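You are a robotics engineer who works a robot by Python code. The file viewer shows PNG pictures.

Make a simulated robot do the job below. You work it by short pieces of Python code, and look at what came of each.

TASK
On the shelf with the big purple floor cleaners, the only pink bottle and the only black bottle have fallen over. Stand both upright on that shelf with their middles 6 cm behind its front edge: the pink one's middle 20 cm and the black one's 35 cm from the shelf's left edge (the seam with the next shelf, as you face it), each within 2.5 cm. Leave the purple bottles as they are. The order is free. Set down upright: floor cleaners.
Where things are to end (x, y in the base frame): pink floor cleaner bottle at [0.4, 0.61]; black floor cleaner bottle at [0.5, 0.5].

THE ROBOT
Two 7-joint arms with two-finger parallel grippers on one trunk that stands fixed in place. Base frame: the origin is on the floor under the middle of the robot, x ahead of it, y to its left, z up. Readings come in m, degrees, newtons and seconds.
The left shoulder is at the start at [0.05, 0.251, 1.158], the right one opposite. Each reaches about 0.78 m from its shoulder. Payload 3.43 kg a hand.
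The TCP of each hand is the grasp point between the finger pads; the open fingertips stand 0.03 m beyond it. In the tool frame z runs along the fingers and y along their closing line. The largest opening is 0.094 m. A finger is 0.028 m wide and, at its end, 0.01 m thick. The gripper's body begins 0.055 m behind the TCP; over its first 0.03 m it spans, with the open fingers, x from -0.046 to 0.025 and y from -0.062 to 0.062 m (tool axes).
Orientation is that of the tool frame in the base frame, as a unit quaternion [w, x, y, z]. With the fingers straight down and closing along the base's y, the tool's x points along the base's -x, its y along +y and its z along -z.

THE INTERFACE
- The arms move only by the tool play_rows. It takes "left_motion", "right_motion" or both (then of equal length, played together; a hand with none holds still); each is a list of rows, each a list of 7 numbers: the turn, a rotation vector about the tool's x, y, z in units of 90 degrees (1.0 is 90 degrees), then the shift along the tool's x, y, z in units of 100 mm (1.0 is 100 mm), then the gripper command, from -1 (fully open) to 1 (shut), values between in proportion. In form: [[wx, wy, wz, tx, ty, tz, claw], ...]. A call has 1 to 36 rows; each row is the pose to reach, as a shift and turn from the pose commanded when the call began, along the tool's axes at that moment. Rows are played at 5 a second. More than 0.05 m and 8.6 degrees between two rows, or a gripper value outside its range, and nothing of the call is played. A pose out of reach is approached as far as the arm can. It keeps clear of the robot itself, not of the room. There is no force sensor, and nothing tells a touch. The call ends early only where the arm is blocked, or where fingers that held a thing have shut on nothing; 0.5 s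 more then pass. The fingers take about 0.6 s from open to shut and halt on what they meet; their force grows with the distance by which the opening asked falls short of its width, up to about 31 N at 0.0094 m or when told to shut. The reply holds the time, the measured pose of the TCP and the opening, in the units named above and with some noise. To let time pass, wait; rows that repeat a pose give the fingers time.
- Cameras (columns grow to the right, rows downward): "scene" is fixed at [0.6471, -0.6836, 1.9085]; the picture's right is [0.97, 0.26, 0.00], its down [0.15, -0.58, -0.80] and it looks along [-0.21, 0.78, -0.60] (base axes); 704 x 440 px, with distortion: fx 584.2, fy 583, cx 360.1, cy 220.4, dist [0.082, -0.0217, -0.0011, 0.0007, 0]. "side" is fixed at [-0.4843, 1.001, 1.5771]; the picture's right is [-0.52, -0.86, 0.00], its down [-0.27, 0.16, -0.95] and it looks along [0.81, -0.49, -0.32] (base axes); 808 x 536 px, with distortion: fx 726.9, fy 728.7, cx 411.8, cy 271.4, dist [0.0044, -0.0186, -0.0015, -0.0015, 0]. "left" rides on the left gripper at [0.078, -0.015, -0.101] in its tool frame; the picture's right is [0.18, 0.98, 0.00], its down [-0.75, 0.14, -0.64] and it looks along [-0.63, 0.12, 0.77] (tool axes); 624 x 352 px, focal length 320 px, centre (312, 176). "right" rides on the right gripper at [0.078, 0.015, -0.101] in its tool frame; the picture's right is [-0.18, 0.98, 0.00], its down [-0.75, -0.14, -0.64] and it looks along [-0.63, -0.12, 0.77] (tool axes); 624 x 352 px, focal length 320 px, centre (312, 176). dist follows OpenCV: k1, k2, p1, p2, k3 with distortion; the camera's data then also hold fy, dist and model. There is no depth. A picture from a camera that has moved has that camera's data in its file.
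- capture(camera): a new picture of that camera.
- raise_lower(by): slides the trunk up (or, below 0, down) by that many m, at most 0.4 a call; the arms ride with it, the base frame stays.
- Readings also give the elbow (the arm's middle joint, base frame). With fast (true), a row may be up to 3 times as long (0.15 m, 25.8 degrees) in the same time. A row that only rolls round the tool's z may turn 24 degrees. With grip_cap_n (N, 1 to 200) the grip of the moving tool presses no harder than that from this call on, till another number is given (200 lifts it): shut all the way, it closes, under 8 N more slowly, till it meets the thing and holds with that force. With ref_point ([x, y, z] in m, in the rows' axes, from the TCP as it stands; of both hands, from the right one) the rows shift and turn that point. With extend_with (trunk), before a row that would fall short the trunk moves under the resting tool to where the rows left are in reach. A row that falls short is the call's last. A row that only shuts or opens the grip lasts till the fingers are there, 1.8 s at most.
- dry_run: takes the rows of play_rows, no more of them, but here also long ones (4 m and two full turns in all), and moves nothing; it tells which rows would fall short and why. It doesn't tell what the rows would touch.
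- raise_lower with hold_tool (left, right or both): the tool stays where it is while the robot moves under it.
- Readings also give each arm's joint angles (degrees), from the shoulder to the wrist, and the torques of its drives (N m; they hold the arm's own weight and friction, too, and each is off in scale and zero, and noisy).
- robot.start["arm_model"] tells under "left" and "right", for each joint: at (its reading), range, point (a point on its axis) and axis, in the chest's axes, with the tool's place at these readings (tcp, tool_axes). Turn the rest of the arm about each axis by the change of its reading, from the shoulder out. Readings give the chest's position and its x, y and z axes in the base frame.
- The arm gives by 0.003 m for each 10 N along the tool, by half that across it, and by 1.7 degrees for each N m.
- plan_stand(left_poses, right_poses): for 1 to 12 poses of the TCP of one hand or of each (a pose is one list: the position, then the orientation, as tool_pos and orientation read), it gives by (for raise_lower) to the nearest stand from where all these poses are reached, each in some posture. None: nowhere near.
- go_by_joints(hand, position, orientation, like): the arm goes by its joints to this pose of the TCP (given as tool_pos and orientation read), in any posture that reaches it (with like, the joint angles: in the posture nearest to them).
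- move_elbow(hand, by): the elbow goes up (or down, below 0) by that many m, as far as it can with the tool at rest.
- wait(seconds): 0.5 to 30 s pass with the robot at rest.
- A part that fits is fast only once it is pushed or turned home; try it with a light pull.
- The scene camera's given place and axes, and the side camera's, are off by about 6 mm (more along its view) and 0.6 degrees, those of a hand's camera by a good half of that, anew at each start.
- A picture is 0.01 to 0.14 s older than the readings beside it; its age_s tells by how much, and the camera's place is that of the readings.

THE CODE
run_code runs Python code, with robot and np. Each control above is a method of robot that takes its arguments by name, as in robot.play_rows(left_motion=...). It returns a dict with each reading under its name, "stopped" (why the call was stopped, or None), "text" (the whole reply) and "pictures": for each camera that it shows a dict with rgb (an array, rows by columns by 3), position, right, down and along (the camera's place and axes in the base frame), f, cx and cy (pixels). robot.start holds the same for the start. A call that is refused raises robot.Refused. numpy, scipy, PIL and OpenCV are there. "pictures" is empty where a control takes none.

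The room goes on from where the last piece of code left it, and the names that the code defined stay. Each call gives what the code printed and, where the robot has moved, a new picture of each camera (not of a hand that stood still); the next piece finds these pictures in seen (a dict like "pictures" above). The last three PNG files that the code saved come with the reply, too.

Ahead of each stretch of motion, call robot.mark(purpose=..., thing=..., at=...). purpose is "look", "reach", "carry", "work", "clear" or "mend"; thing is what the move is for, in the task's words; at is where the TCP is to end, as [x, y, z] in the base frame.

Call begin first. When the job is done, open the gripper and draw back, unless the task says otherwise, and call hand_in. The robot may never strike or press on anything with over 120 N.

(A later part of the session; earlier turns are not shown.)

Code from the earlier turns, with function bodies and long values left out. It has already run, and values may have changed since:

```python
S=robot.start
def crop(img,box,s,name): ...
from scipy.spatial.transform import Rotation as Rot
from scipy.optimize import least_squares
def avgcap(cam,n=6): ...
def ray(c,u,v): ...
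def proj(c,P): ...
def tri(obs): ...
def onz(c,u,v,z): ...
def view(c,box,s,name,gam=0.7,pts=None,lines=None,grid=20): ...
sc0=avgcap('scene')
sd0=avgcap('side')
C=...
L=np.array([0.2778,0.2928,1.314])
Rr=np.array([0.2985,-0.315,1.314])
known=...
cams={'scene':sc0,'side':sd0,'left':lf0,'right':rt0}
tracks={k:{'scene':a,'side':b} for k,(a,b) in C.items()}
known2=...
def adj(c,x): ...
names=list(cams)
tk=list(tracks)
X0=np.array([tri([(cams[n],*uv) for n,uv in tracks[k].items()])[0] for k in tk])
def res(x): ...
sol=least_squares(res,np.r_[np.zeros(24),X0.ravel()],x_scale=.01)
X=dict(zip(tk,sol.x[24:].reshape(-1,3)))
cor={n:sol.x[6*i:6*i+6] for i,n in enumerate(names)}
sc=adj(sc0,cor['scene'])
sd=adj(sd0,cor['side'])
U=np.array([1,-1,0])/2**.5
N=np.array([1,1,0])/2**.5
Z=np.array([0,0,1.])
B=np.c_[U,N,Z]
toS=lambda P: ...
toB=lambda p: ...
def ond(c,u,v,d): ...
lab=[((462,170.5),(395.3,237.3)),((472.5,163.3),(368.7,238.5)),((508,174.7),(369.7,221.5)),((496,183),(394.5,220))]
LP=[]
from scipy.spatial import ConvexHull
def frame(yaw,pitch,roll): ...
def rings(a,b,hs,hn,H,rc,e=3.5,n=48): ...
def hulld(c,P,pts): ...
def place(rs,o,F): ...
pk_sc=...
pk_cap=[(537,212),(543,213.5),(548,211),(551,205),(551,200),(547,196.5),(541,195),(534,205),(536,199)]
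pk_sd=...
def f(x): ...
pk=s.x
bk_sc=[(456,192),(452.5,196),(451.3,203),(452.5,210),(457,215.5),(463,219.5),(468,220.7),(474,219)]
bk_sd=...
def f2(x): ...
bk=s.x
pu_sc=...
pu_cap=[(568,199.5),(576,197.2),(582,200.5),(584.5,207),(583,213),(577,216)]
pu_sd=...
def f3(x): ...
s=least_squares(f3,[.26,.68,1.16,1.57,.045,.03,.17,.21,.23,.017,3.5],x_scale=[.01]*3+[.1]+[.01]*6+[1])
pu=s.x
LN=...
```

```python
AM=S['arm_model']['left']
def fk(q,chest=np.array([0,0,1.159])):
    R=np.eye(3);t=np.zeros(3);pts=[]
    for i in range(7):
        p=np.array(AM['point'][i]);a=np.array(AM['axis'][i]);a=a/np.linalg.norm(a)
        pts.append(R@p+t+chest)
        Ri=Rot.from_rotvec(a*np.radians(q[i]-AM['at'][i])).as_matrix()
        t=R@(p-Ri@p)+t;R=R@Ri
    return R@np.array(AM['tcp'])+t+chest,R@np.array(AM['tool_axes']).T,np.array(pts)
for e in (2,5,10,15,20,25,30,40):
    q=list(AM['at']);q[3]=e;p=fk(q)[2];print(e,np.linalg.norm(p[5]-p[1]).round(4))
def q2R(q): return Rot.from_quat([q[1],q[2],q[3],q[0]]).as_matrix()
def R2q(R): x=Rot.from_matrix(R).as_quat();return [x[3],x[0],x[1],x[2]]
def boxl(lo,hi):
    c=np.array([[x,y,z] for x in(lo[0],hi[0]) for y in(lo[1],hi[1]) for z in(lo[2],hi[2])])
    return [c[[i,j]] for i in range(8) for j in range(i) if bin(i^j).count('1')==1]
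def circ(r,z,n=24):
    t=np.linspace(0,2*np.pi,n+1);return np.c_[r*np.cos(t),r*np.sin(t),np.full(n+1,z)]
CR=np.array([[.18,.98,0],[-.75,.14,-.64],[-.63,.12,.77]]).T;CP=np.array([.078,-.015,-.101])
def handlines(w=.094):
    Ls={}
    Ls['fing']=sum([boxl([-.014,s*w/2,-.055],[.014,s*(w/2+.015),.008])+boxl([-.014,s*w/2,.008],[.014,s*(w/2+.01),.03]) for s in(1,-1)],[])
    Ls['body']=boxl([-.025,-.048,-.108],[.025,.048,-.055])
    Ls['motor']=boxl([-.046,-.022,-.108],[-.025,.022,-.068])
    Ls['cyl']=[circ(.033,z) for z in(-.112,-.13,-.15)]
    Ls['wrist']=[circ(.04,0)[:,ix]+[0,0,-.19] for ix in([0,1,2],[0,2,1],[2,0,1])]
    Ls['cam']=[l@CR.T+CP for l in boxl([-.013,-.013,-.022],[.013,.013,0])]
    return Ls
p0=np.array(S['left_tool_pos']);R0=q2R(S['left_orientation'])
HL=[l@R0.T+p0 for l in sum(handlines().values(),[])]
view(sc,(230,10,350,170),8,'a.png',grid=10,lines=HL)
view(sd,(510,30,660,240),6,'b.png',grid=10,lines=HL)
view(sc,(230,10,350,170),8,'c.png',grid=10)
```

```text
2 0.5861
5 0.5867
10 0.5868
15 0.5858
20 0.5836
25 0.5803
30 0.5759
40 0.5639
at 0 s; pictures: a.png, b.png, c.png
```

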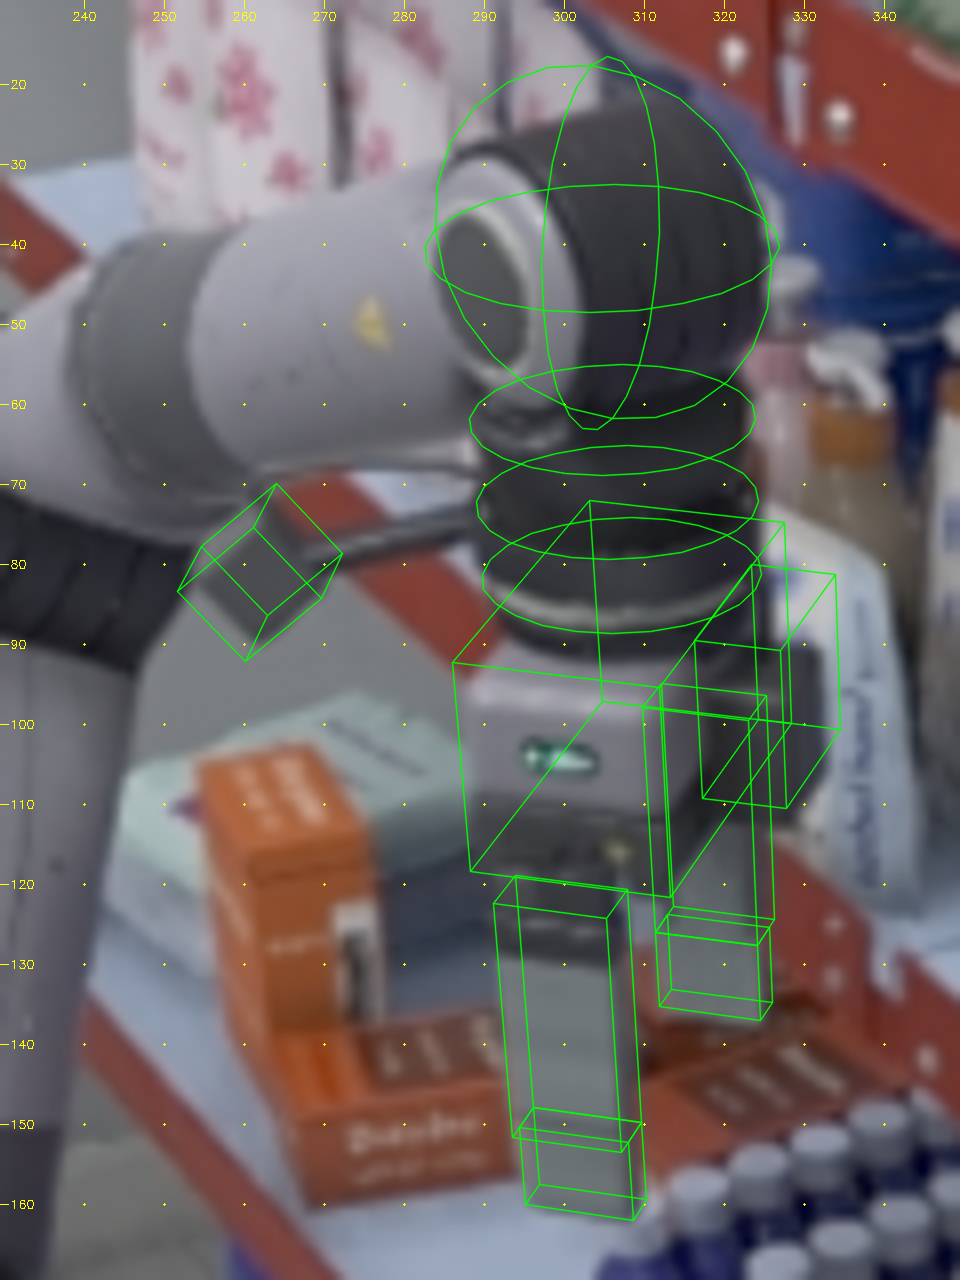

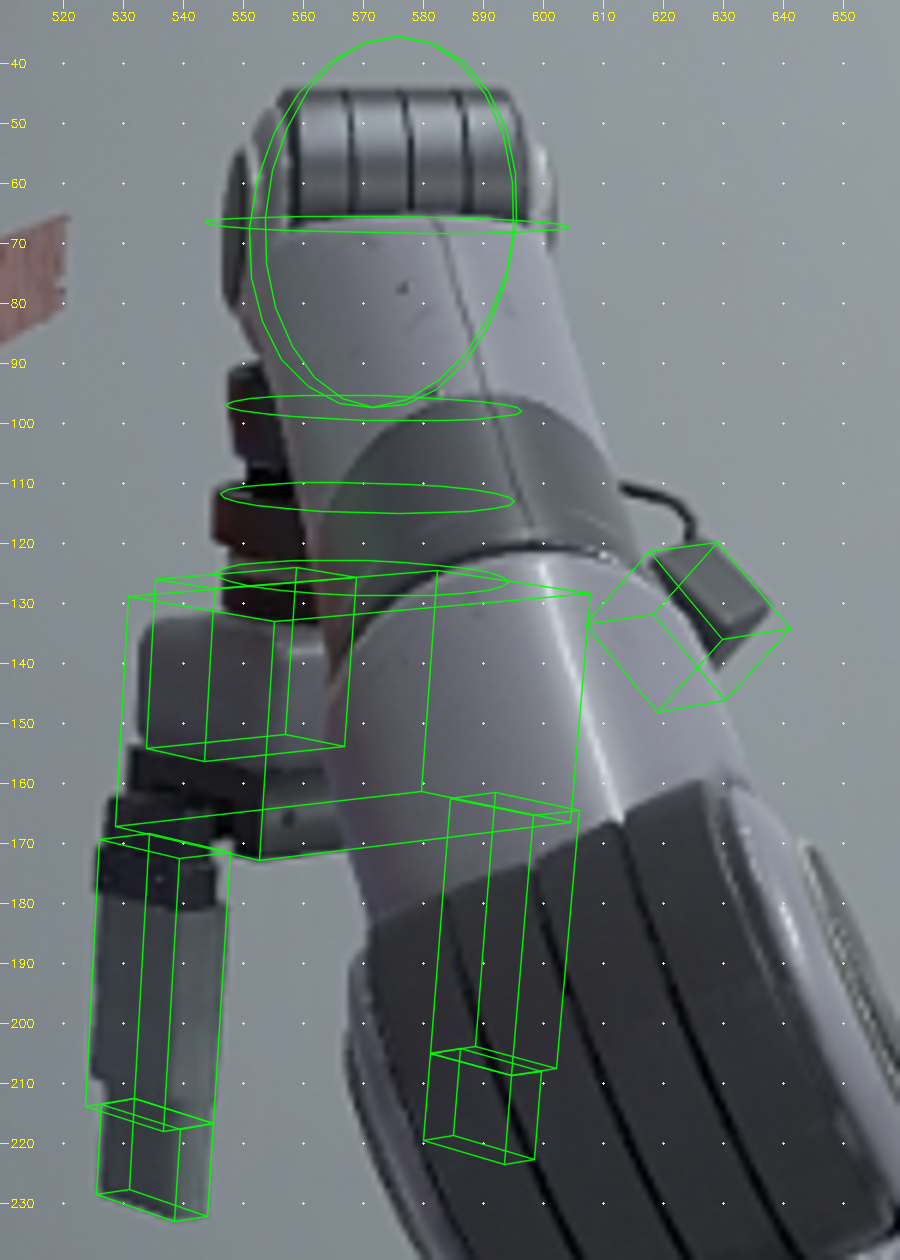

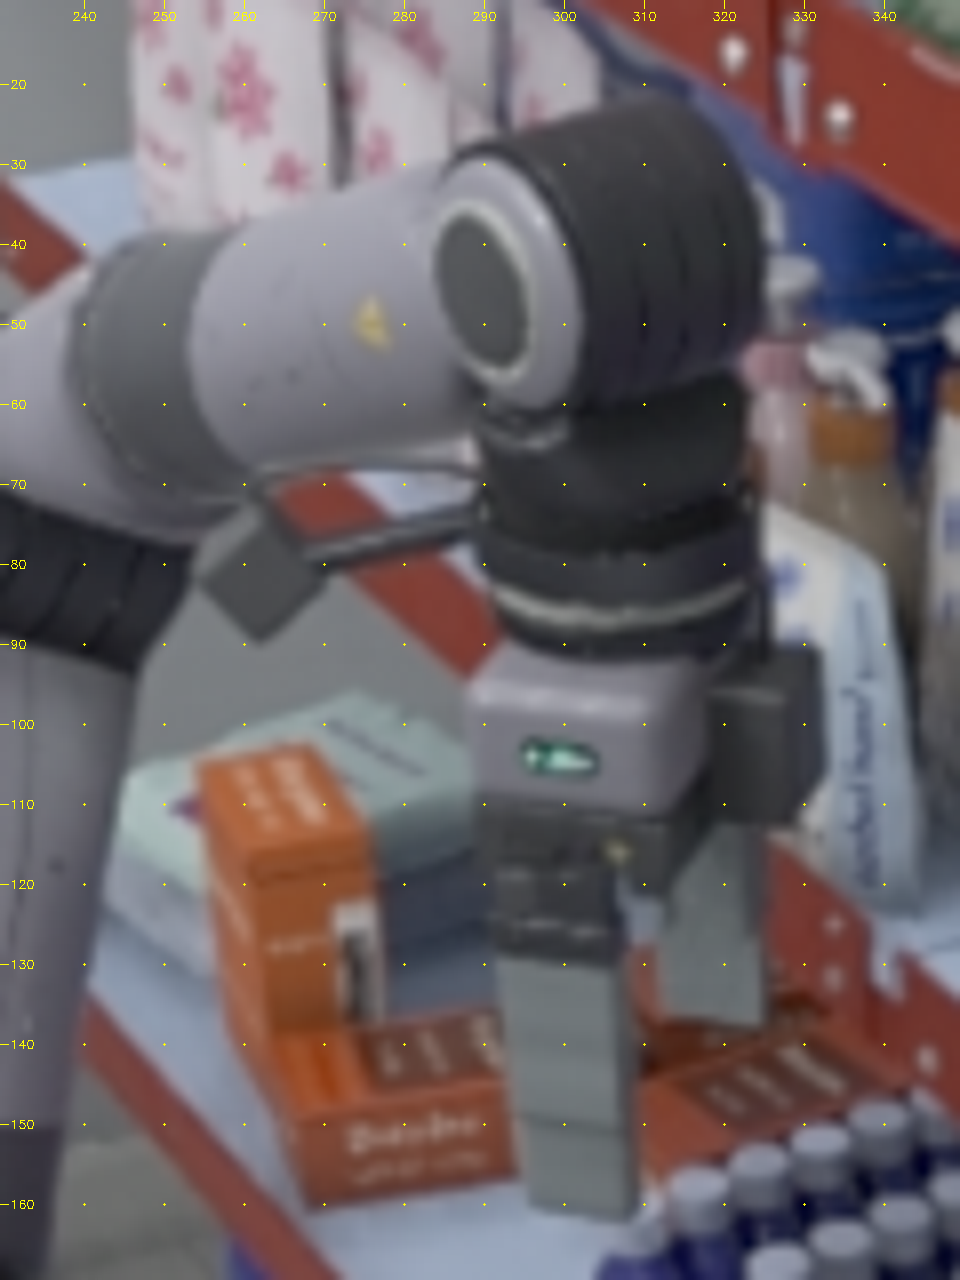

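```python
from scipy.spatial.transform import Slerp
LO,HI=np.array(AM['range']).T
def ik(p,R,q0,cz=1.159,wreg=2e-5):
    def r(q):
        pp,RR,_=fk(q,np.array([0,0,cz]))
        return np.r_[pp-p,.2*Rot.from_matrix(RR@R.T).as_rotvec(),wreg*(q-q0)]
    s=least_squares(r,np.clip(q0,LO+.01,HI-.01),bounds=(LO,HI),x_scale=30)
    return s.x,np.linalg.norm(s.fun[:6])
def RS(z,x):
    z=np.array(z,float);z/=np.linalg.norm(z);x=np.array(x,float);x=x-z*(x@z);x/=np.linalg.norm(x);return np.c_[x,np.cross(z,x),z]
d2=np.radians
poses={'pinkL':([.198,.72,1.22],RS([0,1,0],[-1,0,0])),'pinkR':([.198,.72,1.22],RS([0,1,0],[1,0,0])),
'ppD':([-.149,.697,1.223],RS([0,1,.28],[0,0,-1])),'ppU':([-.149,.697,1.223],RS([0,1,.28],[0,0,1])),
'bO':([.147,.748,1.168],RS([0,np.cos(d2(73)),-np.sin(d2(73))],[0,-1,0])),'bI':([.147,.748,1.168],RS([0,np.cos(d2(73)),-np.sin(d2(73))],[0,1,0])),
'bpD':([0,.70,1.197],RS([0,1,.3],[0,0,-1])),'bpU':([0,.70,1.197],RS([0,1,.3],[0,0,1]))}
rng=np.random.default_rng(0)
for k,(p,R) in poses.items():
    print(k);out=[]
    for i in range(14):
        q,e=ik(toB(p),B@R,rng.uniform(LO,HI),cz=1.2,wreg=1e-6)
        if e<.001: out.append(q)
    for q in sorted(out,key=lambda q:(q[5]>0,q[1])): print('  ',q.round(0),toS(fk(q,np.array([0,0,1.2]))[2][3]).round(2))
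print(toS(p0),B.T@R0)
```

```text
pinkL
   [ 57. -23.  26.  83. -74. -40. -66.] [0.1  0.31 1.06]
   [ 79.  37. -68.  83. -11. -88. -13.] [-0.08  0.5   1.16]
   [  99.   38. -100.   83.    7.  -89.    3.] [-0.09  0.5   1.23]
   [ 121.   28. -137.   83. -150.   82. -156.] [-0.06  0.47  1.32]
   [ 113.   34. -123.   83. -159.   86. -164.] [-0.08  0.49  1.29]
   [ 108.   36. -115.   83. -164.   87. -169.] [-0.08  0.5   1.27]
pinkR
   [ 57. -23.  26.  83. -74. -40. 114.] [0.1  0.31 1.06]
   [ 70.  32. -54.  83. -20. -86. 158.] [-0.07  0.49  1.12]
   [ 104.   37. -109.   83.   12.  -88. -172.] [-0.09  0.5   1.26]
   [ 85.  38. -78.  83.  -5. -89. 172.] [-0.09  0.51  1.18]
   [ 57. -23.  26.  83. 106.  40. -66.] [0.1  0.31 1.06]
   [ 53.   7. -11.  83. 130.  68. -48.] [0.01 0.41 1.04]
   [ 60.  24. -35.  83. 148.  81. -33.] [-0.04  0.47  1.08]
   [ 108.   36. -115.   83. -164.   87.   11.] [-0.08  0.5   1.27]
ppD
   [ 65. -13.  76. 126.  23. -59. -76.] [0.08 0.37 1.08]
   [-30.  59.  43. 126. -22. -55.  74.] [-0.37  0.36  1.07]
   [-66.  70.  65. 126. -23. -63.  95.] [-0.4   0.36  1.16]
   [ 81. 107. -89. 126. -23. -67. 106.] [-0.4   0.37  1.21]
   [  99.  108. -103.  126.  -23.  -65.  100.] [-0.4   0.37  1.18]
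   [ 64. 108. -76. 126. -22. -69. 111.] [-0.39  0.37  1.24]
   [ 46. 110. -62. 126. -21. -72. 117.] [-0.38  0.38  1.27]
   [ 166.  132. -142.  126.  -18.  -50.   56.] [-0.33  0.35  1.01]
   [  -8.   42.   38.  126.  164.   48. -133.] [-0.3   0.35  0.99]
   [ -34.   61.   45.  126.  158.   56. -103.] [-0.37  0.36  1.08]
ppU
   [103. -12. 106. 126.  20. -74.  65.] [0.09 0.39 1.26]
   [ 58. -11.  71. 126.  22. -56. 111.] [0.07 0.36 1.05]
   [113.  -9. 114. 126.  18. -77.  55.] [0.07 0.39 1.31]
   [ 115.  110. -115.  126.  -23.  -63.  -86.] [-0.4   0.36  1.16]
   [-16. 147. -39. 126.  -6. -85. -12.] [-0.2   0.39  1.43]
   [  75.  -15.   84.  126. -157.   63.  -87.] [0.1  0.37 1.13]
   [ -8.  43.  38. 126. 164.  48.  47.] [-0.3   0.35  0.99]
   [ -8.  43.  38. 126. 164.  48.  47.] [-0.3   0.35  0.99]
   [ 94. 108. -99. 126. 157.  66. 102.] [-0.4   0.37  1.19]
   [  96.  108. -101.  126.  157.   65.  101.] [-0.4   0.37  1.19]
   [ 61. 108. -74. 126. 158.  70. 112.] [-0.39  0.37  1.24]
   [ 151.  122. -138.  126.  158.   55.   73.] [-0.37  0.36  1.07]
bO
   [101.   1.  72.  26. -84. -92.  17.] [0.04 0.44 1.26]
   [ 95.   6.  36.  26. -47. -99.  20.] [0.03 0.45 1.24]
   [ 116.    7.  147.   26. -161.  -78.   26.] [0.02 0.44 1.32]
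   [  93.    9.   22.   26.  -33. -101.   23.] [0.03 0.46 1.24]
   [  92.   14.   -2.   26.   -8. -103.   28.] [0.01 0.47 1.23]
   [  92.   15.   -6.   26.   -3. -103.   29.] [0.01 0.47 1.23]
   [  93.   17.  -14.   26.    5. -103.   31.] [0.   0.47 1.23]
   [  92.   12.    6.   26.  164.  103. -154.] [0.02 0.46 1.23]
bI
   [  93.   11.   10.   26.  -21. -103. -155.] [0.02 0.46 1.23]
   [  99.   25.  -61.   26.   51.  -99. -140.] [-0.03  0.48  1.25]
   [103.   1.  77.  26.  90.  90.  17.] [0.04 0.43 1.27]
   [ 99.   2.  61.  26. 107.  94.  17.] [0.04 0.44 1.26]
   [ 92.  12.   6.  26. 164. 103.  26.] [0.02 0.46 1.23]
   [ 116.   21. -144.   26.  -52.   82.   40.] [-0.03  0.47  1.31]
   [ 110.   25. -112.   26.  -82.   89.   43.] [-0.03  0.48  1.29]
   [ 108.   26. -100.   26.  -93.   91.   43.] [-0.03  0.48  1.28]
bpD
   [ 118.  -23.  134.  117.   41.  -64. -151.] [0.11 0.32 1.32]
   [ 31. -11.  33. 117. -24. -27.  -9.] [0.01 0.3  0.96]
   [ 30.  -9.  31. 117. -27. -28.  -4.] [-0.    0.3   0.95]
   [ 28.  -6.  28. 117. -30. -30.   3.] [-0.02  0.31  0.95]
   [ 45.  73. -51. 117. -29. -84.  90.] [-0.28  0.47  1.14]
   [ 79.  77. -89. 117. -24. -88.  99.] [-0.28  0.48  1.18]
   [  23.    6.   19.  117.  141.   38. -156.] [-0.08  0.33  0.93]
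   [ 43.  73. -48. 117. 151.  83. -91.] [-0.28  0.47  1.13]
bpU
   [ 41. -23.  45. 117.  -0. -24. 135.] [0.07 0.28 1.  ]
   [ 41. -23.  45. 117.  -0. -24. 135.] [0.07 0.28 1.  ]
   [ 41. -23.  45. 117.  -0. -24. 135.] [0.07 0.28 1.  ]
   [ 41. -23.  45. 117.  -1. -24. 136.] [0.07 0.28 1.  ]
   [128. -12. 147. 117.  37. -73.  16.] [0.06 0.35 1.37]
   [ 31. -11.  32. 117. -24. -27. 172.] [0.01 0.3  0.96]
   [  27.   -4.   26.  117.  -33.  -31. -172.] [-0.03  0.31  0.94]
   [  27.   -3.   26.  117.  -33.  -31. -172.] [-0.03  0.31  0.94]
   [ 128.   68. -147.  117.  -14.  -93.  -65.] [-0.26  0.48  1.26]
   [ 45.  73. -51. 117. -29. -84. -90.] [-0.28  0.47  1.14]
   [ 19.  18.  12. 117. 137.  46.  38.] [-0.13  0.36  0.94]
[-0.01081873  0.403263    1.344     ] [[-0.70710537 -0.70710678 -0.00141421]
 [-0.70710537  0.70710678 -0.00141421]
 [ 0.002       0.         -0.999998  ]]
at 0 s; pictures: none, as the robot has not moved
```

```python
qs=np.array(S['left_joint angles'])
def sweep(q0,q1,cz=1.159,n=11,pr=True):
    a=fk(q0,np.array([0,0,cz]))[0];b=fk(q1,np.array([0,0,cz]))[0];m=0;dm=0;zl=9
    for t in np.linspace(0,1,n):
        p,R,pts=fk(q0+(q1-q0)*t,np.array([0,0,cz]))
        u=np.clip((p-a)@(b-a)/((b-a)@(b-a)),0,1);dev=np.linalg.norm(p-a-u*(b-a));m=max(m,dev);dm=max(dm,toS(p)[1]);zl=min(zl,p[2])
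        if pr:print(round(t,1),'tcp',toS(p).round(2),'wr',toS(pts[5]).round(2),'el',toS(pts[3]).round(2),round(dev,2))
    return round(m,3),round(dm,3),round(zl,3)
Rp=RS([0,1,0],[-1,0,0])
for seed in ([35,5,-10,100,-50,-80,-45],[45,25,-40,100,-30,-90,-30],[70,40,-70,100,-10,-95,-13],[99,38,-100,100,7,-95,3]):
    q,e=ik(toB([.198,.60,1.22]),B@Rp,np.array(seed,float));print(q.round(0),e,sweep(qs,q,pr=seed[0]==45))
def rows_for(path,p,R,claw):
    out=[]
    for i,(pp,RR) in enumerate(path):
        c=claw[i] if np.ndim(claw) else claw
        out.append([float(v) for v in np.r_[Rot.from_matrix(R.T@RR).as_rotvec()/(np.pi/2),R.T@(pp-p)/.1,c]])
    return out
print(robot.dry_run(left_motion=rows_for([(toB([.198,.6,1.22]),B@Rp),(toB([.198,.72,1.22]),B@Rp),(toB(poses['ppD'][0]),B@poses['ppD'][1])],p0,R0,-1)))
```

```text
[ 50.  -1. -19. 102. -55. -86. -59.] 3.1036439231827495e-06 (np.float64(0.23), np.float64(0.74), np.float64(1.22))
0.0 tcp [-0.01  0.4   1.34] wr [-0.01  0.4   1.53] el [-0.26  0.34  1.4 ] 0.0
0.1 tcp [0.01 0.46 1.35] wr [-0.08  0.46  1.51] el [-0.31  0.36  1.36] 0.04
0.2 tcp [0.02 0.52 1.36] wr [-0.14  0.52  1.47] el [-0.34  0.39  1.3 ] 0.09
0.3 tcp [0.02 0.59 1.38] wr [-0.17  0.56  1.41] el [-0.35  0.41  1.24] 0.15
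0.4 tcp [0.01 0.65 1.39] wr [-0.17  0.6   1.34] el [-0.35  0.43  1.18] 0.2
0.5 tcp [0.   0.7  1.37] wr [-0.14  0.62  1.28] el [-0.32  0.45  1.13] 0.24
0.6 tcp [0.01 0.74 1.34] wr [-0.08  0.62  1.23] el [-0.28  0.47  1.08] 0.25
0.7 tcp [0.05 0.75 1.3 ] wr [-0.01  0.6   1.2 ] el [-0.22  0.48  1.05] 0.23
0.8 tcp [0.09 0.73 1.27] wr [0.07 0.56 1.19] el [-0.16  0.48  1.03] 0.17
0.9 tcp [0.15 0.68 1.24] wr [0.14 0.49 1.2 ] el [-0.09  0.48  1.03] 0.1
1.0 tcp [0.2  0.6  1.22] wr [0.2  0.41 1.22] el [-0.02  0.46  1.04] 0.0
[  62.   20.  -40.  102.  -35. -103.  -42.] 3.5271685204919144e-06 (np.float64(0.247), np.float64(0.751), np.float64(1.22))
[  81.   32.  -68.  102.  -11. -112.  -20.] 3.073314030711246e-06 (np.float64(0.253), np.float64(0.759), np.float64(1.22))
[ 104.   35.  -96.  102.   12. -112.    1.] 2.399429021187813e-06 (np.float64(0.242), np.float64(0.75), np.float64(1.215))
{'stopped': None, 'text': 'left hand would fall short: row 3 (row 3: joint 2, 5 at its end (1 is at the shoulder); short by 0.117 m and 34.0 degrees; another posture of the arm reaches the last pose; with extend_with the robot looks for a place from which the rows are in reach)', 'left hand would fall short': 'row 3 (row 3: joint 2, 5 at its end (1 is at the shoulder); short by 0.117 m and 34.0 degrees; another posture of the arm reaches the last pose; with extend_with the robot looks for a place from which the rows are in reach)', 'pictures': {}}
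at 0 s; pictures: scene, side
```

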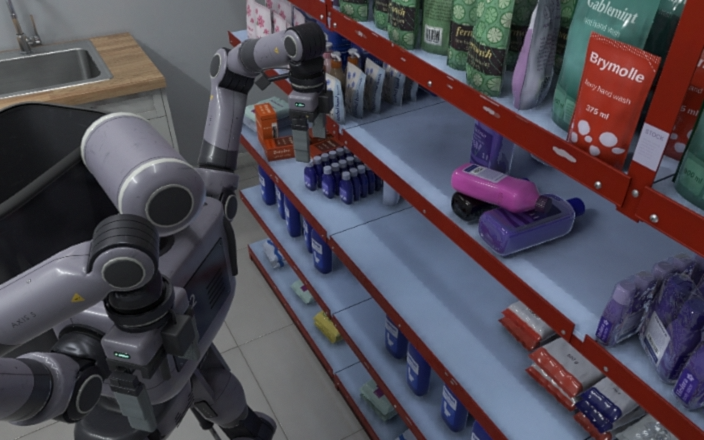

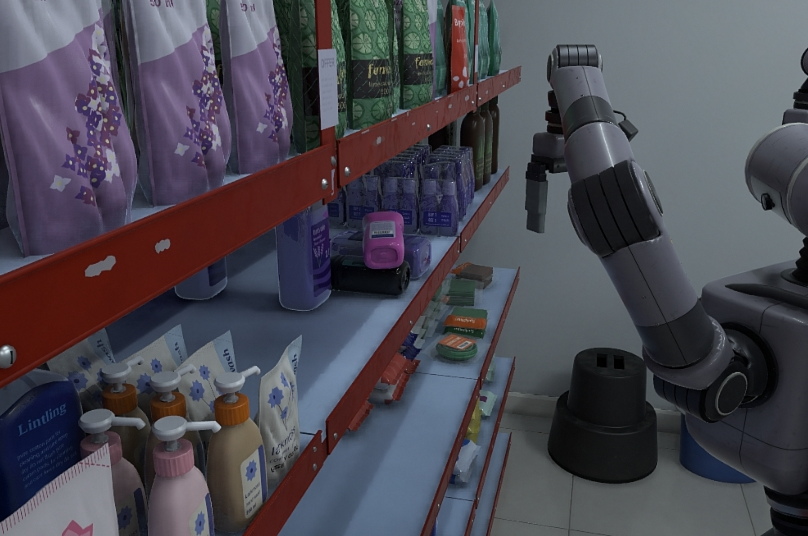

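```python
from scipy.optimize import minimize
AP=np.array(AM['point']);AA=np.array(AM['axis']);AA=AA/np.linalg.norm(AA,axis=1)[:,None];AT=np.array(AM['at'])
KK=[np.array([[0,-a[2],a[1]],[a[2],0,-a[0]],[-a[1],a[0],0]]) for a in AA];KK2=[k@k for k in KK]
TA=np.array(AM['tool_axes']).T;TC=np.array(AM['tcp'])
def fk(q,chest=np.array([0,0,1.159])):
    R=np.eye(3);t=np.zeros(3);pts=[];d=np.radians(np.array(q)-AT)
    for i in range(7):
        pts.append(R@AP[i]+t+chest);Ri=np.eye(3)+np.sin(d[i])*KK[i]+(1-np.cos(d[i]))*KK2[i]
        t=R@(AP[i]-Ri@AP[i])+t;R=R@Ri
    return R@TC+t+chest,R@TA,np.array(pts)
qg,e=ik(toB([.198,.605,1.22]),B@Rp,np.array([50,3,-22,102,-52,-88,-56.]));print(qg.round(1))
def cost(qm):
    Q=np.r_[np.linspace(qs,qm,9),np.linspace(qm,qg,9)[1:]];F=[fk(q) for q in Q]
    T=np.array([f[0] for f in F]);W=np.array([f[2][5] for f in F])
    c=np.linalg.norm(np.diff(T,axis=0),axis=1).sum()+np.linalg.norm(np.diff(W,axis=0),axis=1).sum()
    c+=.001*(np.linalg.norm(qm-qs)+np.linalg.norm(qg-qm))
    c+=50*(np.maximum(0,W@N-.52)**2).sum()+200*(np.maximum(0,T@N-np.where(T[:,2]>1.33,.54,.605))**2).sum()
    c+=50*(np.maximum(0,.24-W[:,0])**2).sum()+50*(np.maximum(0,.26-T[:,0])**2).sum()+50*(np.maximum(0,1.2-T[:,2])**2).sum()
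    return c
best=None
for t in(.3,.5,.7):
    x=qs+(qg-qs)*t;x[3]=125
    r=minimize(cost,x,bounds=list(zip(LO+8,HI-8)),method='L-BFGS-B');print(r.fun,r.x.round(0))
    if best is None or r.fun<best.fun:best=r
qm=best.x;print(sweep(qs,qm));print(sweep(qm,qg))
```

```text
[ 51.8   3.1 -21.4 101.8 -52.1 -88.  -56.3]
1.7681525435454046 [101.  73. -79. 136. -13. -48. -87.]
1.897725263959838 [  48.   59.  -19.  136.  -48.   32. -101.]
1.5591477129180644 [ 64.  65. -43. 136.  -2. -26. -84.]
0.0 tcp [-0.01  0.4   1.34] wr [-0.01  0.4   1.53] el [-0.26  0.34  1.4 ] 0.0
0.1 tcp [-0.    0.42  1.33] wr [-0.06  0.44  1.51] el [-0.3   0.35  1.37] 0.02
0.2 tcp [0.01 0.44 1.32] wr [-0.1   0.47  1.48] el [-0.33  0.36  1.34] 0.04
0.3 tcp [0.02 0.46 1.32] wr [-0.12  0.49  1.44] el [-0.35  0.37  1.3 ] 0.05
0.4 tcp [0.04 0.47 1.32] wr [-0.13  0.5   1.39] el [-0.36  0.39  1.27] 0.06
0.5 tcp [0.06 0.48 1.33] wr [-0.12  0.51  1.35] el [-0.36  0.4   1.23] 0.07
0.6 tcp [0.08 0.48 1.33] wr [-0.11  0.51  1.31] el [-0.35  0.42  1.19] 0.07
0.7 tcp [0.1  0.48 1.33] wr [-0.08  0.5   1.28] el [-0.34  0.44  1.16] 0.07
0.8 tcp [0.13 0.47 1.33] wr [-0.05  0.48  1.26] el [-0.31  0.46  1.14] 0.05
0.9 tcp [0.15 0.45 1.33] wr [-0.02  0.45  1.24] el [-0.28  0.48  1.12] 0.03
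1.0 tcp [0.18 0.42 1.32] wr [0.01 0.41 1.23] el [-0.24  0.49  1.11] 0.0
(np.float64(0.069), np.float64(0.481), np.float64(1.317))
0.0 tcp [0.18 0.42 1.32] wr [0.01 0.41 1.23] el [-0.24  0.49  1.11] 0.0
0.1 tcp [0.19 0.45 1.33] wr [0.03 0.41 1.24] el [-0.21  0.5   1.1 ] 0.03
0.2 tcp [0.19 0.47 1.35] wr [0.05 0.41 1.24] el [-0.18  0.5   1.08] 0.05
0.3 tcp [0.2  0.5  1.35] wr [0.07 0.42 1.24] el [-0.15  0.5   1.07] 0.07
0.4 tcp [0.2  0.52 1.35] wr [0.08 0.42 1.24] el [-0.12  0.49  1.05] 0.08
0.5 tcp [0.2  0.55 1.35] wr [0.1  0.42 1.24] el [-0.1   0.48  1.04] 0.09
0.6 tcp [0.2  0.57 1.33] wr [0.12 0.42 1.24] el [-0.07  0.47  1.03] 0.08
0.7 tcp [0.19 0.59 1.31] wr [0.14 0.42 1.24] el [-0.04  0.46  1.02] 0.08
0.8 tcp [0.19 0.6  1.29] wr [0.16 0.42 1.23] el [-0.02  0.44  1.01] 0.06
0.9 tcp [0.2  0.61 1.26] wr [0.18 0.42 1.23] el [0.   0.42 1.  ] 0.03
1.0 tcp [0.2  0.6  1.22] wr [0.2  0.41 1.22] el [0.03 0.39 0.99] 0.0
(np.float64(0.087), np.float64(0.606), np.float64(1.22))
at 0 s; pictures: none, as the robot has not moved
```

```python
ST={}
def upd(r,pr=True):
    ST.update({k:v for k,v in r.items() if k not in('pictures',)})
    p=np.array(r['left_tool_pos']);R=q2R(r['left_orientation'])
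    ST['p']=p;ST['R']=R;ST['q']=np.array(r['left_joint angles'])
    if pr:
        print('stopped:',r['stopped'],'| t',r['clock'],'| tcp S',toS(p).round(4),'w',r['left_width'],'chest',ST.get('chest position'))
        print(' x',(B.T@R)[:,0].round(3),'z',(B.T@R)[:,2].round(3),'q',r['left_joint angles'],'tq',r['left_joint torques'],'elbow',toS(r['left_elbow']).round(3))
qv=np.array([62,62,-42,134,-6,-22,-84.]);print(sweep(qs,qv,pr=False),sweep(qv,qg,pr=False))
pv,Rv,_=fk(qv)
robot.mark(purpose='reach',thing='pink floor cleaner bottle',at=toB([.198,.72,1.22]).tolist())
r=robot.go_by_joints(hand='left',position=pv.tolist(),orientation=[float(v) for v in R2q(Rv)],like=qv.tolist());upd(r);print(r['text'])
```

```text
(np.float64(0.077), np.float64(0.485), np.float64(1.313)) (np.float64(0.086), np.float64(0.606), np.float64(1.22))
Traceback (most recent call last):
  File "code12", line 13, in <module>
    r=robot.go_by_joints(hand='left',position=pv.tolist(),orientation=[float(v) for v in R2q(Rv)],like=qv.tolist());upd(r);print(r['text'])
Refused: it found no way there; nothing moved
at 0 s; pictures: scene, side
```

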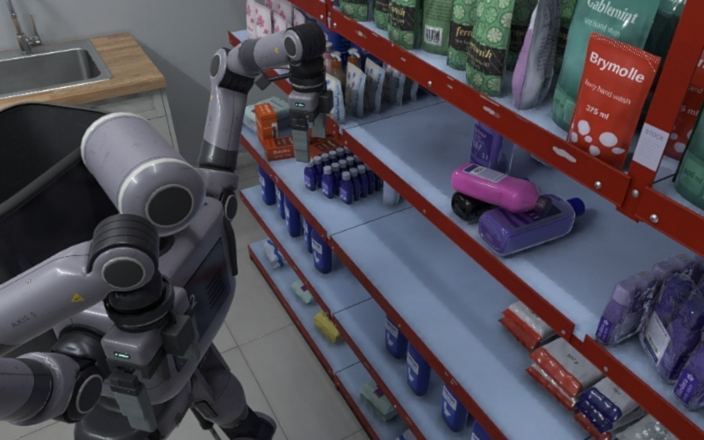

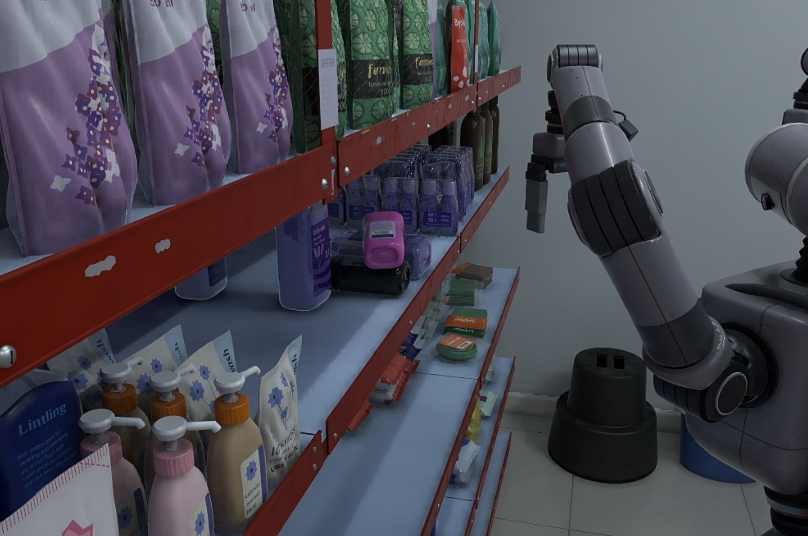

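```python
print(robot.plan_stand(left_poses=[[float(v) for v in list(pv)+R2q(Rv)]])['text'])
for qv in ([62,55,-48,126,-8,-25,-80.],[62,52,-52,120,-8,-25,-78.],[62,48,-55,112,-8,-25,-75.]):
    qv=np.array(qv);pv,Rv,pts=fk(qv)
    print(toS(pv).round(3),toS(pts[5]).round(3),sweep(qs,qv,pr=False),sweep(qv,qg,pr=False),max(fk(q)[2][5]@N for q in np.linspace(qs,qv,20)))
    print(robot.plan_stand(left_poses=[[float(v) for v in list(pv)+R2q(Rv)]])['text'],'|',robot.dry_run(left_motion=rows_for([(pv,Rv)],p0,R0,-1))['text'])
    print(robot.dry_run(left_motion=rows_for([(pv,Rv),(toB([.198,.6,1.22]),B@Rp),(toB([.198,.72,1.22]),B@Rp),(toB(poses['ppD'][0]),B@poses['ppD'][1])],p0,R0,-1))['text'])
```

```text
by: 0.0
[0.237 0.451 1.278] [0.065 0.428 1.201] (np.float64(0.106), np.float64(0.531), np.float64(1.278)) (np.float64(0.075), np.float64(0.605), np.float64(1.22)) 0.5513182715036349
by: 0.0 | every row is in reach
left hand would fall short: row 2, 3, 4 (row 2: joint 1, 2 at its end (1 is at the shoulder); short by 0.096 m and 154.0 degrees; another posture of the arm reaches the last pose; with extend_with the robot looks for a place from which the rows are in reach)
[0.266 0.477 1.243] [0.09  0.443 1.18 ] (np.float64(0.126), np.float64(0.562), np.float64(1.243)) (np.float64(0.072), np.float64(0.605), np.float64(1.22)) 0.571263724286197
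by: 0.0 | every row is in reach
left hand would fall short: row 2, 3, 4 (row 2: joint 1, 2 at its end (1 is at the shoulder); short by 0.087 m and 165.0 degrees; another posture of the arm reaches the last pose; with extend_with the robot looks for a place from which the rows are in reach)
[0.295 0.51  1.208] [0.118 0.463 1.159] (np.float64(0.15), np.float64(0.602), np.float64(1.208)) (np.float64(0.069), np.float64(0.605), np.float64(1.208)) 0.5946794685420881
by: 0.0 | every row is in reach
left hand would fall short: row 2, 3, 4 (row 2: joint 1, 2 at its end (1 is at the shoulder); short by 0.086 m and 177.0 degrees; another posture of the arm reaches the last pose; with extend_with the robot looks for a place from which the rows are in reach)
at 0 s; pictures: scene, side
```

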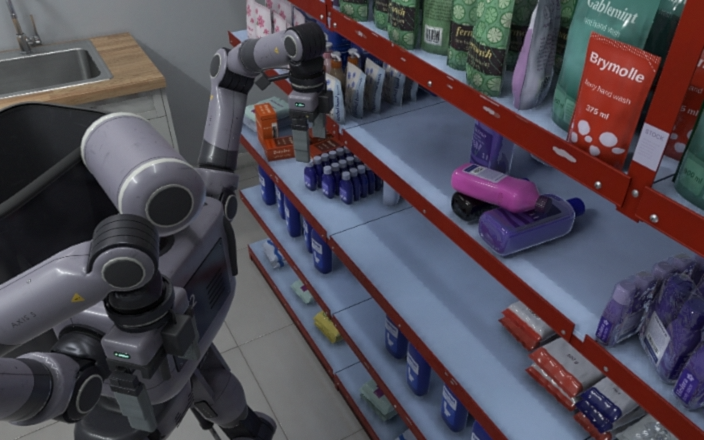

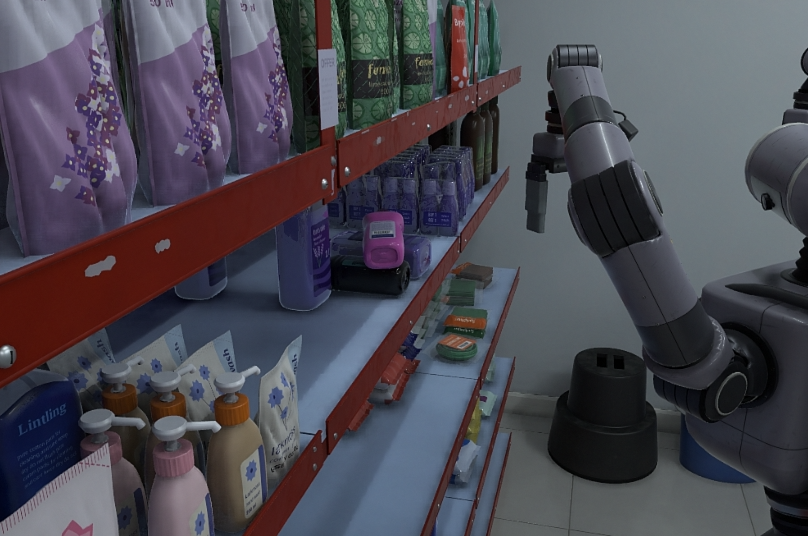

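```python
qv=np.array([62,55,-48,126,-8,-25,-80.]);pv,Rv,_=fk(qv)
robot.mark(purpose='reach',thing='pink floor cleaner bottle',at=toB([.198,.72,1.22]).tolist())
try:
    r=robot.go_by_joints(hand='left',position=pv.tolist(),orientation=[float(v) for v in R2q(Rv)],like=qv.tolist());upd(r);print(r['text'])
except robot.Refused as e: print('refused',e)
```

```text
refused it found no way there; nothing moved
at 0 s; pictures: scene, side
```

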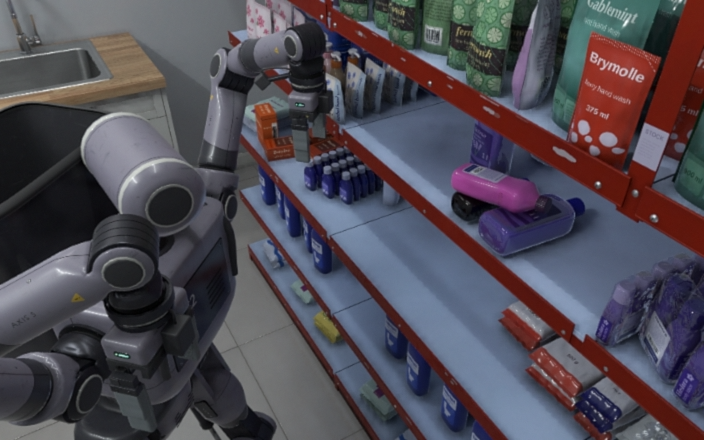

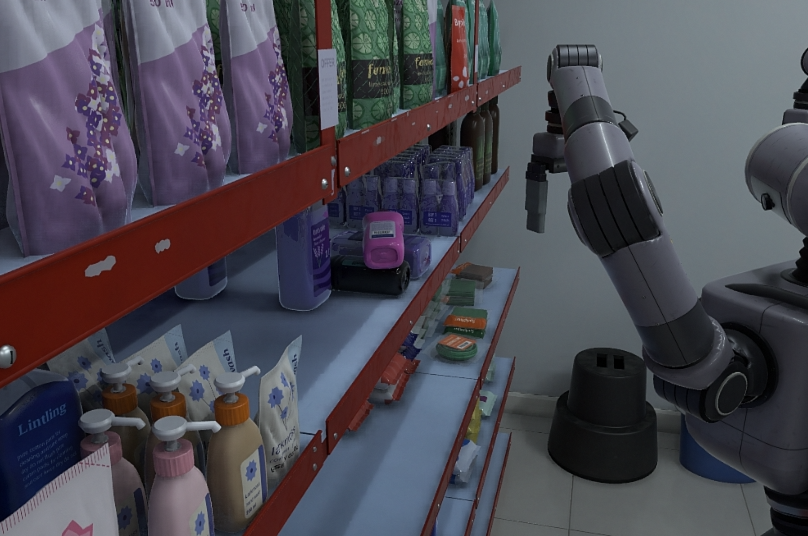

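```python
def PB(k): return (toB(poses[k][0]),B@poses[k][1])
tail=[(toB([.198,.72,1.22]),B@Rp),(toB([.19,.69,1.28]),B@Rp),PB('ppD'),(toB([-.149,.61,1.21]),PB('ppD')[1]),(toB([.147,.66,1.23]),B@RS([0,1,-1],[0,-1,0])),(toB([.147,.735,1.168]),PB('bO')[1]),PB('bpD')]
for qv in ([62,62,-42,134,-6,-22,-84.],[62,55,-48,126,-8,-25,-80.],[101,73,-79,134,-13,-48,-87.],[48,59,-19,134,-48,32,-101.],[40,110,-10,128,-20,0,-100.]):
    qv=np.array(qv)
    Q=np.r_[np.linspace(qs,qv,13)[1:],np.linspace(qv,qg,9)[1:]]
    path=[fk(q)[:2] for q in Q]+tail
    try: print(qv,len(path),robot.dry_run(left_motion=rows_for(path,p0,R0,-1))['text'])
    except robot.Refused as e: print(e)
```

```text
[ 62.  62. -42. 134.  -6. -22. -84.] 27 left hand would fall short: row 14, 15, 16, 17, 18, 23, 24, 25, 27 (row 14: joint 3, 5 at its end (1 is at the shoulder); short by 0.004 m and 30.0 degrees; another posture of the arm reaches the last pose; with extend_with the robot looks for a place from which the rows are in reach)
[ 62.  55. -48. 126.  -8. -25. -80.] 27 left hand would fall short: row 14, 15, 16, 17, 23, 24, 25, 27 (row 14: joint 3, 6 at its end (1 is at the shoulder); short by 0.019 m and 203.0 degrees; another posture of the arm reaches the last pose; with extend_with the robot looks for a place from which the rows are in reach)
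[101.  73. -79. 134. -13. -48. -87.] 27 left hand would fall short: row 14, 15, 16, 17, 23, 24, 25, 27 (row 14: joint 3, 6 at its end (1 is at the shoulder); short by 0.014 m and 193.0 degrees; another posture of the arm reaches the last pose; with extend_with the robot looks for a place from which the rows are in reach)
[  48.   59.  -19.  134.  -48.   32. -101.] 27 left hand would fall short: row 13, 14, 15, 16, 17, 18, 19, 20, 21, 22, 23, 24, 25, 26, 27 (row 13: joint 1, 7 at its end (1 is at the shoulder); short by 0.045 m and 15.0 degrees; another posture of the arm reaches the last pose; with extend_with the robot looks for a place from which the rows are in reach)
[  40.  110.  -10.  128.  -20.    0. -100.] 27 left hand would fall short: row 15, 24 (row 15: joint 3, 6 at its end (1 is at the shoulder); short by 0.028 m and 222.0 degrees; another posture of the arm reaches the last pose; with extend_with the robot looks for a place from which the rows are in reach)
at 0 s; pictures: scene, side
```

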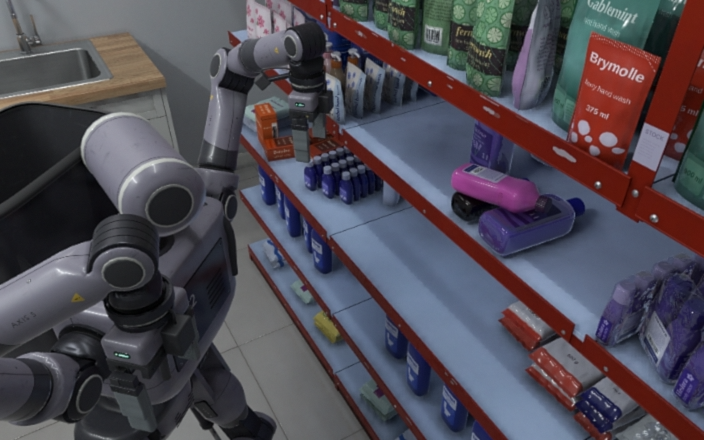

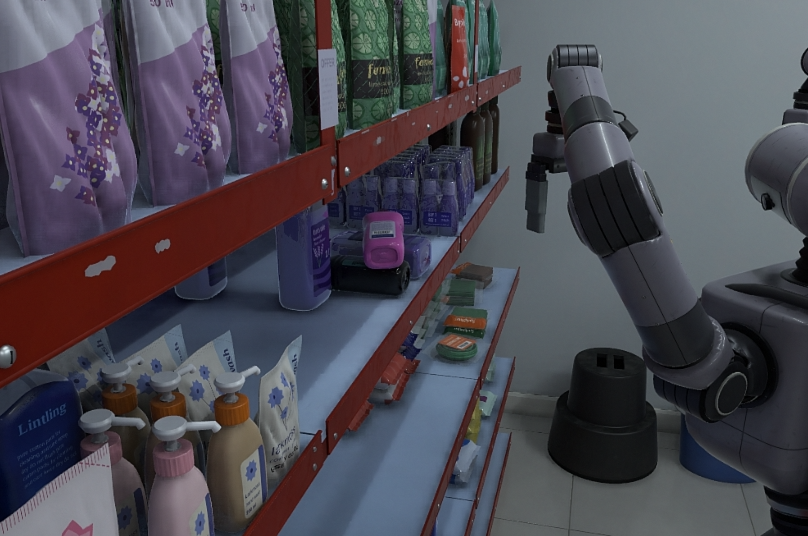

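```python
def lin(a,b,n):
    sl=Slerp([0,1],Rot.from_matrix([a[1],b[1]]))
    return [(a[0]+(b[0]-a[0])*t,sl(t).as_matrix()) for t in np.linspace(0,1,n+1)[1:]]
def follow(path,q,cz=1.159):
    out=[]
    for p,R in path:
        q,e=ik(p,R,q,cz,wreg=1e-4);out.append((q,e))
    return out
for W,zd,xd in [([0.0,.41,1.38],[.85,.1,-.5],[-.5,-.6,-.6]),([0.0,.41,1.30],[1,.1,-.2],[-.2,-.3,-1]),([0.0,.41,1.30],[1,.1,-.2],[-.2,.3,-1]),([0.03,.40,1.42],[.6,.15,-.8],[-.8,-.2,-.5]),([0.05,.40,1.33],[.8,.2,-.45],[-.6,.2,-.7])]:
    R=RS(zd,xd);P=np.array(W)+.19*R[:,2]
    o=follow(lin((p0,R0),(toB(P),B@R),20),qs);q=o[-1][0]
    print(P.round(3),q.round(0),max(e for _,e in o).round(4),toS(fk(q)[2][3]).round(2),robot.dry_run(left_motion=rows_for([(toB(P),B@R)],p0,R0,-1))['text'])
    for g in (qg,np.array([62,20,-40,102,-35,-103,-42.])):
        print('    ',np.array(sweep(q,g,pr=False)),max(fk(x)[2][5]@N for x in np.linspace(q,g,20)).round(3))
```

```text
[0.163 0.429 1.284] [  -4.  126.   37.  120.  -54.   35. -134.] 0.0 [-0.29  0.4   1.34] every row is in reach
     [0.274 0.713 1.22 ] 0.571
     [0.272 0.717 1.219] 0.566
[0.185 0.429 1.263] [ -15.  117.   39.  131. -109.   17. -110.] 0.0006 [-0.29  0.43  1.3 ] every row is in reach
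     [0.269 0.681 1.22 ] 0.551
     [0.262 0.682 1.219] 0.546
[0.185 0.429 1.263] [ -18.  116.   43.  131. -109.   19. -144.] 0.0003 [-0.29  0.44  1.29] every row is in reach
     [0.271 0.683 1.22 ] 0.552
     [0.262 0.684 1.219] 0.547
[0.143 0.428 1.27 ] [ -10.  133.   47.  111.  -50.   62. -162.] 0.0 [-0.25  0.4   1.37] every row is in reach
     [0.275 0.729 1.22 ] 0.591
     [0.275 0.733 1.219] 0.586
[0.212 0.44  1.239] [ -17.  132.   42.  122.  -87.   28. -155.] 0.0001 [-0.24  0.42  1.35] every row is in reach
     [0.275 0.703 1.22 ] 0.57
     [0.272 0.707 1.219] 0.566
at 0 s; pictures: scene, side
```

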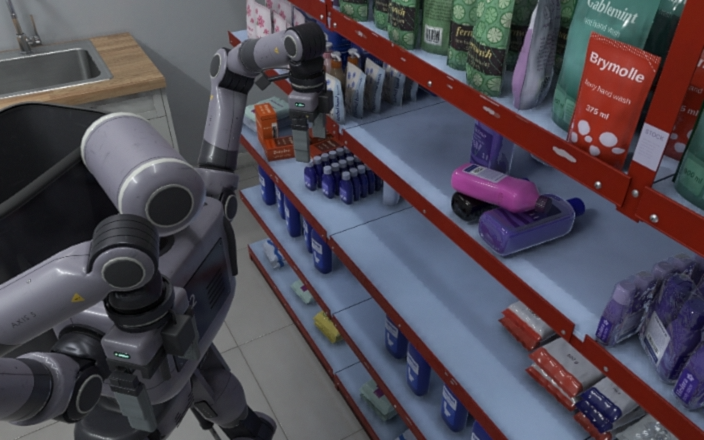

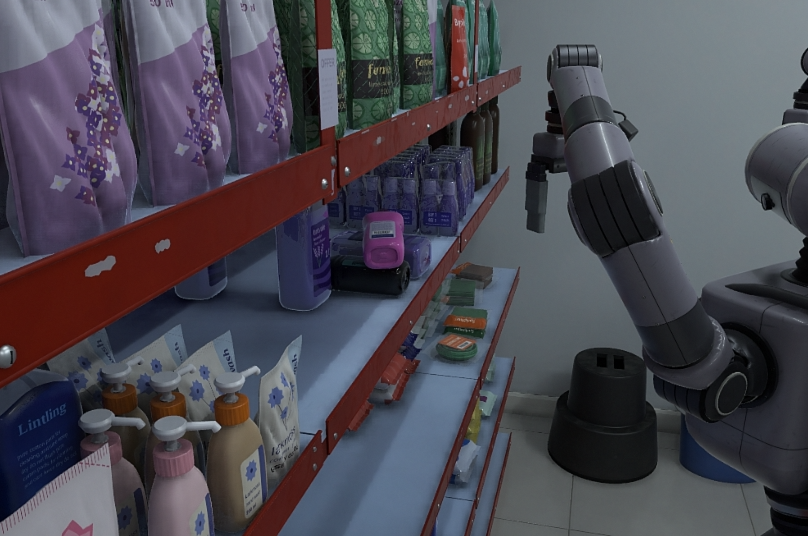

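```python
cands=[]
for W,zd,xd in [([0.03,.41,1.25],[1,.1,.1],[0,0,-1]),([0.03,.41,1.25],[1,.1,.4],[0,.3,-1]),([0.05,.40,1.28],[1,.15,0],[0,.3,-1]),([0.05,.40,1.24],[1,.2,.3],[0,.6,-1])]:
  for seed in ([30,50,-10,128,-20,-20,-80],[50,60,-35,128,-8,-25,-80],[80,65,-65,128,0,-25,-80]):
    R=RS(zd,xd);P=np.array(W)+.19*R[:,2]
    q,e=ik(toB(P),B@R,np.array(seed,float));cands.append(q)
    print(len(cands)-1,P.round(2),q.round(0),toS(fk(q)[2][3]).round(2),np.array(sweep(qs,q,pr=False)),max(fk(x)[2][5]@N for x in np.linspace(qs,q,20)).round(3),np.array(sweep(q,qg,pr=False)))
import inspect
print([a for a in dir(robot) if not a.startswith('_')])
```

```text
0 [0.22 0.43 1.27] [ 45.  14.  -3. 132.  47. -73.   6.] [-0.04  0.42  0.97] [0.197 0.6   1.269] 0.544 [0.039 0.606 1.212]
1 [0.22 0.43 1.27] [ 47.  27. -10. 132.  48. -64.  16.] [-0.09  0.45  0.99] [0.175 0.574 1.269] 0.538 [0.035 0.609 1.218]
2 [0.22 0.43 1.27] [ 52.  43. -21. 132.  48. -51.  29.] [-0.15  0.49  1.04] [0.146 0.54  1.269] 0.529 [0.043 0.61  1.22 ]
3 [0.21 0.43 1.32] [ 45.  17.  -5. 132.  44. -55.  -8.] [-0.05  0.43  0.97] [0.163 0.563 1.32 ] 0.542 [0.043 0.607 1.22 ]
4 [0.21 0.43 1.32] [ 46.  25.  -9. 132.  43. -50.  -0.] [-0.08  0.45  0.99] [0.148 0.546 1.32 ] 0.538 [0.041 0.608 1.22 ]
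5 [0.21 0.43 1.32] [ 48.  34. -14. 132.  40. -44.   9.] [-0.12  0.47  1.01] [0.131 0.527 1.32 ] 0.534 [0.043 0.609 1.22 ]
6 [0.24 0.43 1.28] [ 53.  11.  -7. 128.  41. -82.  -7.] [-0.01  0.42  1.  ] [0.221 0.625 1.28 ] 0.551 [0.037 0.605 1.218]
7 [0.24 0.43 1.28] [ 56.  26. -16. 128.  45. -71.   5.] [-0.07  0.47  1.02] [0.196 0.594 1.28 ] 0.543 [0.039 0.606 1.22 ]
8 [0.24 0.43 1.28] [ 67.  45. -33. 128.  48. -56.  21.] [-0.14  0.5   1.09] [0.166 0.556 1.28 ] 0.534 [0.059 0.606 1.22 ]
9 [0.23 0.44 1.29] [ 44.  15.  -9. 131.  34. -60. -19.] [-0.04  0.42  0.97] [0.169 0.578 1.294] 0.549 [0.039 0.605 1.219]
10 [0.23 0.44 1.29] [ 46.  24. -13. 131.  33. -55. -11.] [-0.07  0.44  0.98] [0.154 0.561 1.294] 0.545 [0.037 0.606 1.22 ]
11 [0.23 0.44 1.29] [ 50.  34. -21. 131.  30. -48.   2.] [-0.11  0.47  1.01] [0.135 0.542 1.294] 0.54 [0.04  0.607 1.22 ]
['Refused', 'start']
at 0 s; pictures: none, as the robot has not moved
```

```python
robot.mark(purpose='reach',thing='pink floor cleaner bottle',at=toB([.198,.72,1.22]).tolist())
for i in (11,5,2):
    qv=cands[i].copy();qv[6]=-60;pv,Rv,_=fk(qv)
    try:
        r=robot.go_by_joints(hand='left',position=pv.tolist(),orientation=[float(v) for v in R2q(Rv)],like=qv.tolist());print(i,qv);upd(r);print(r['text']);break
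    except robot.Refused as e: print(i,'refused',e)
```

```text
11 refused it found no way there; nothing moved
5 refused it found no way there; nothing moved
2 refused it found no way there; nothing moved
at 0 s; pictures: scene, side
```

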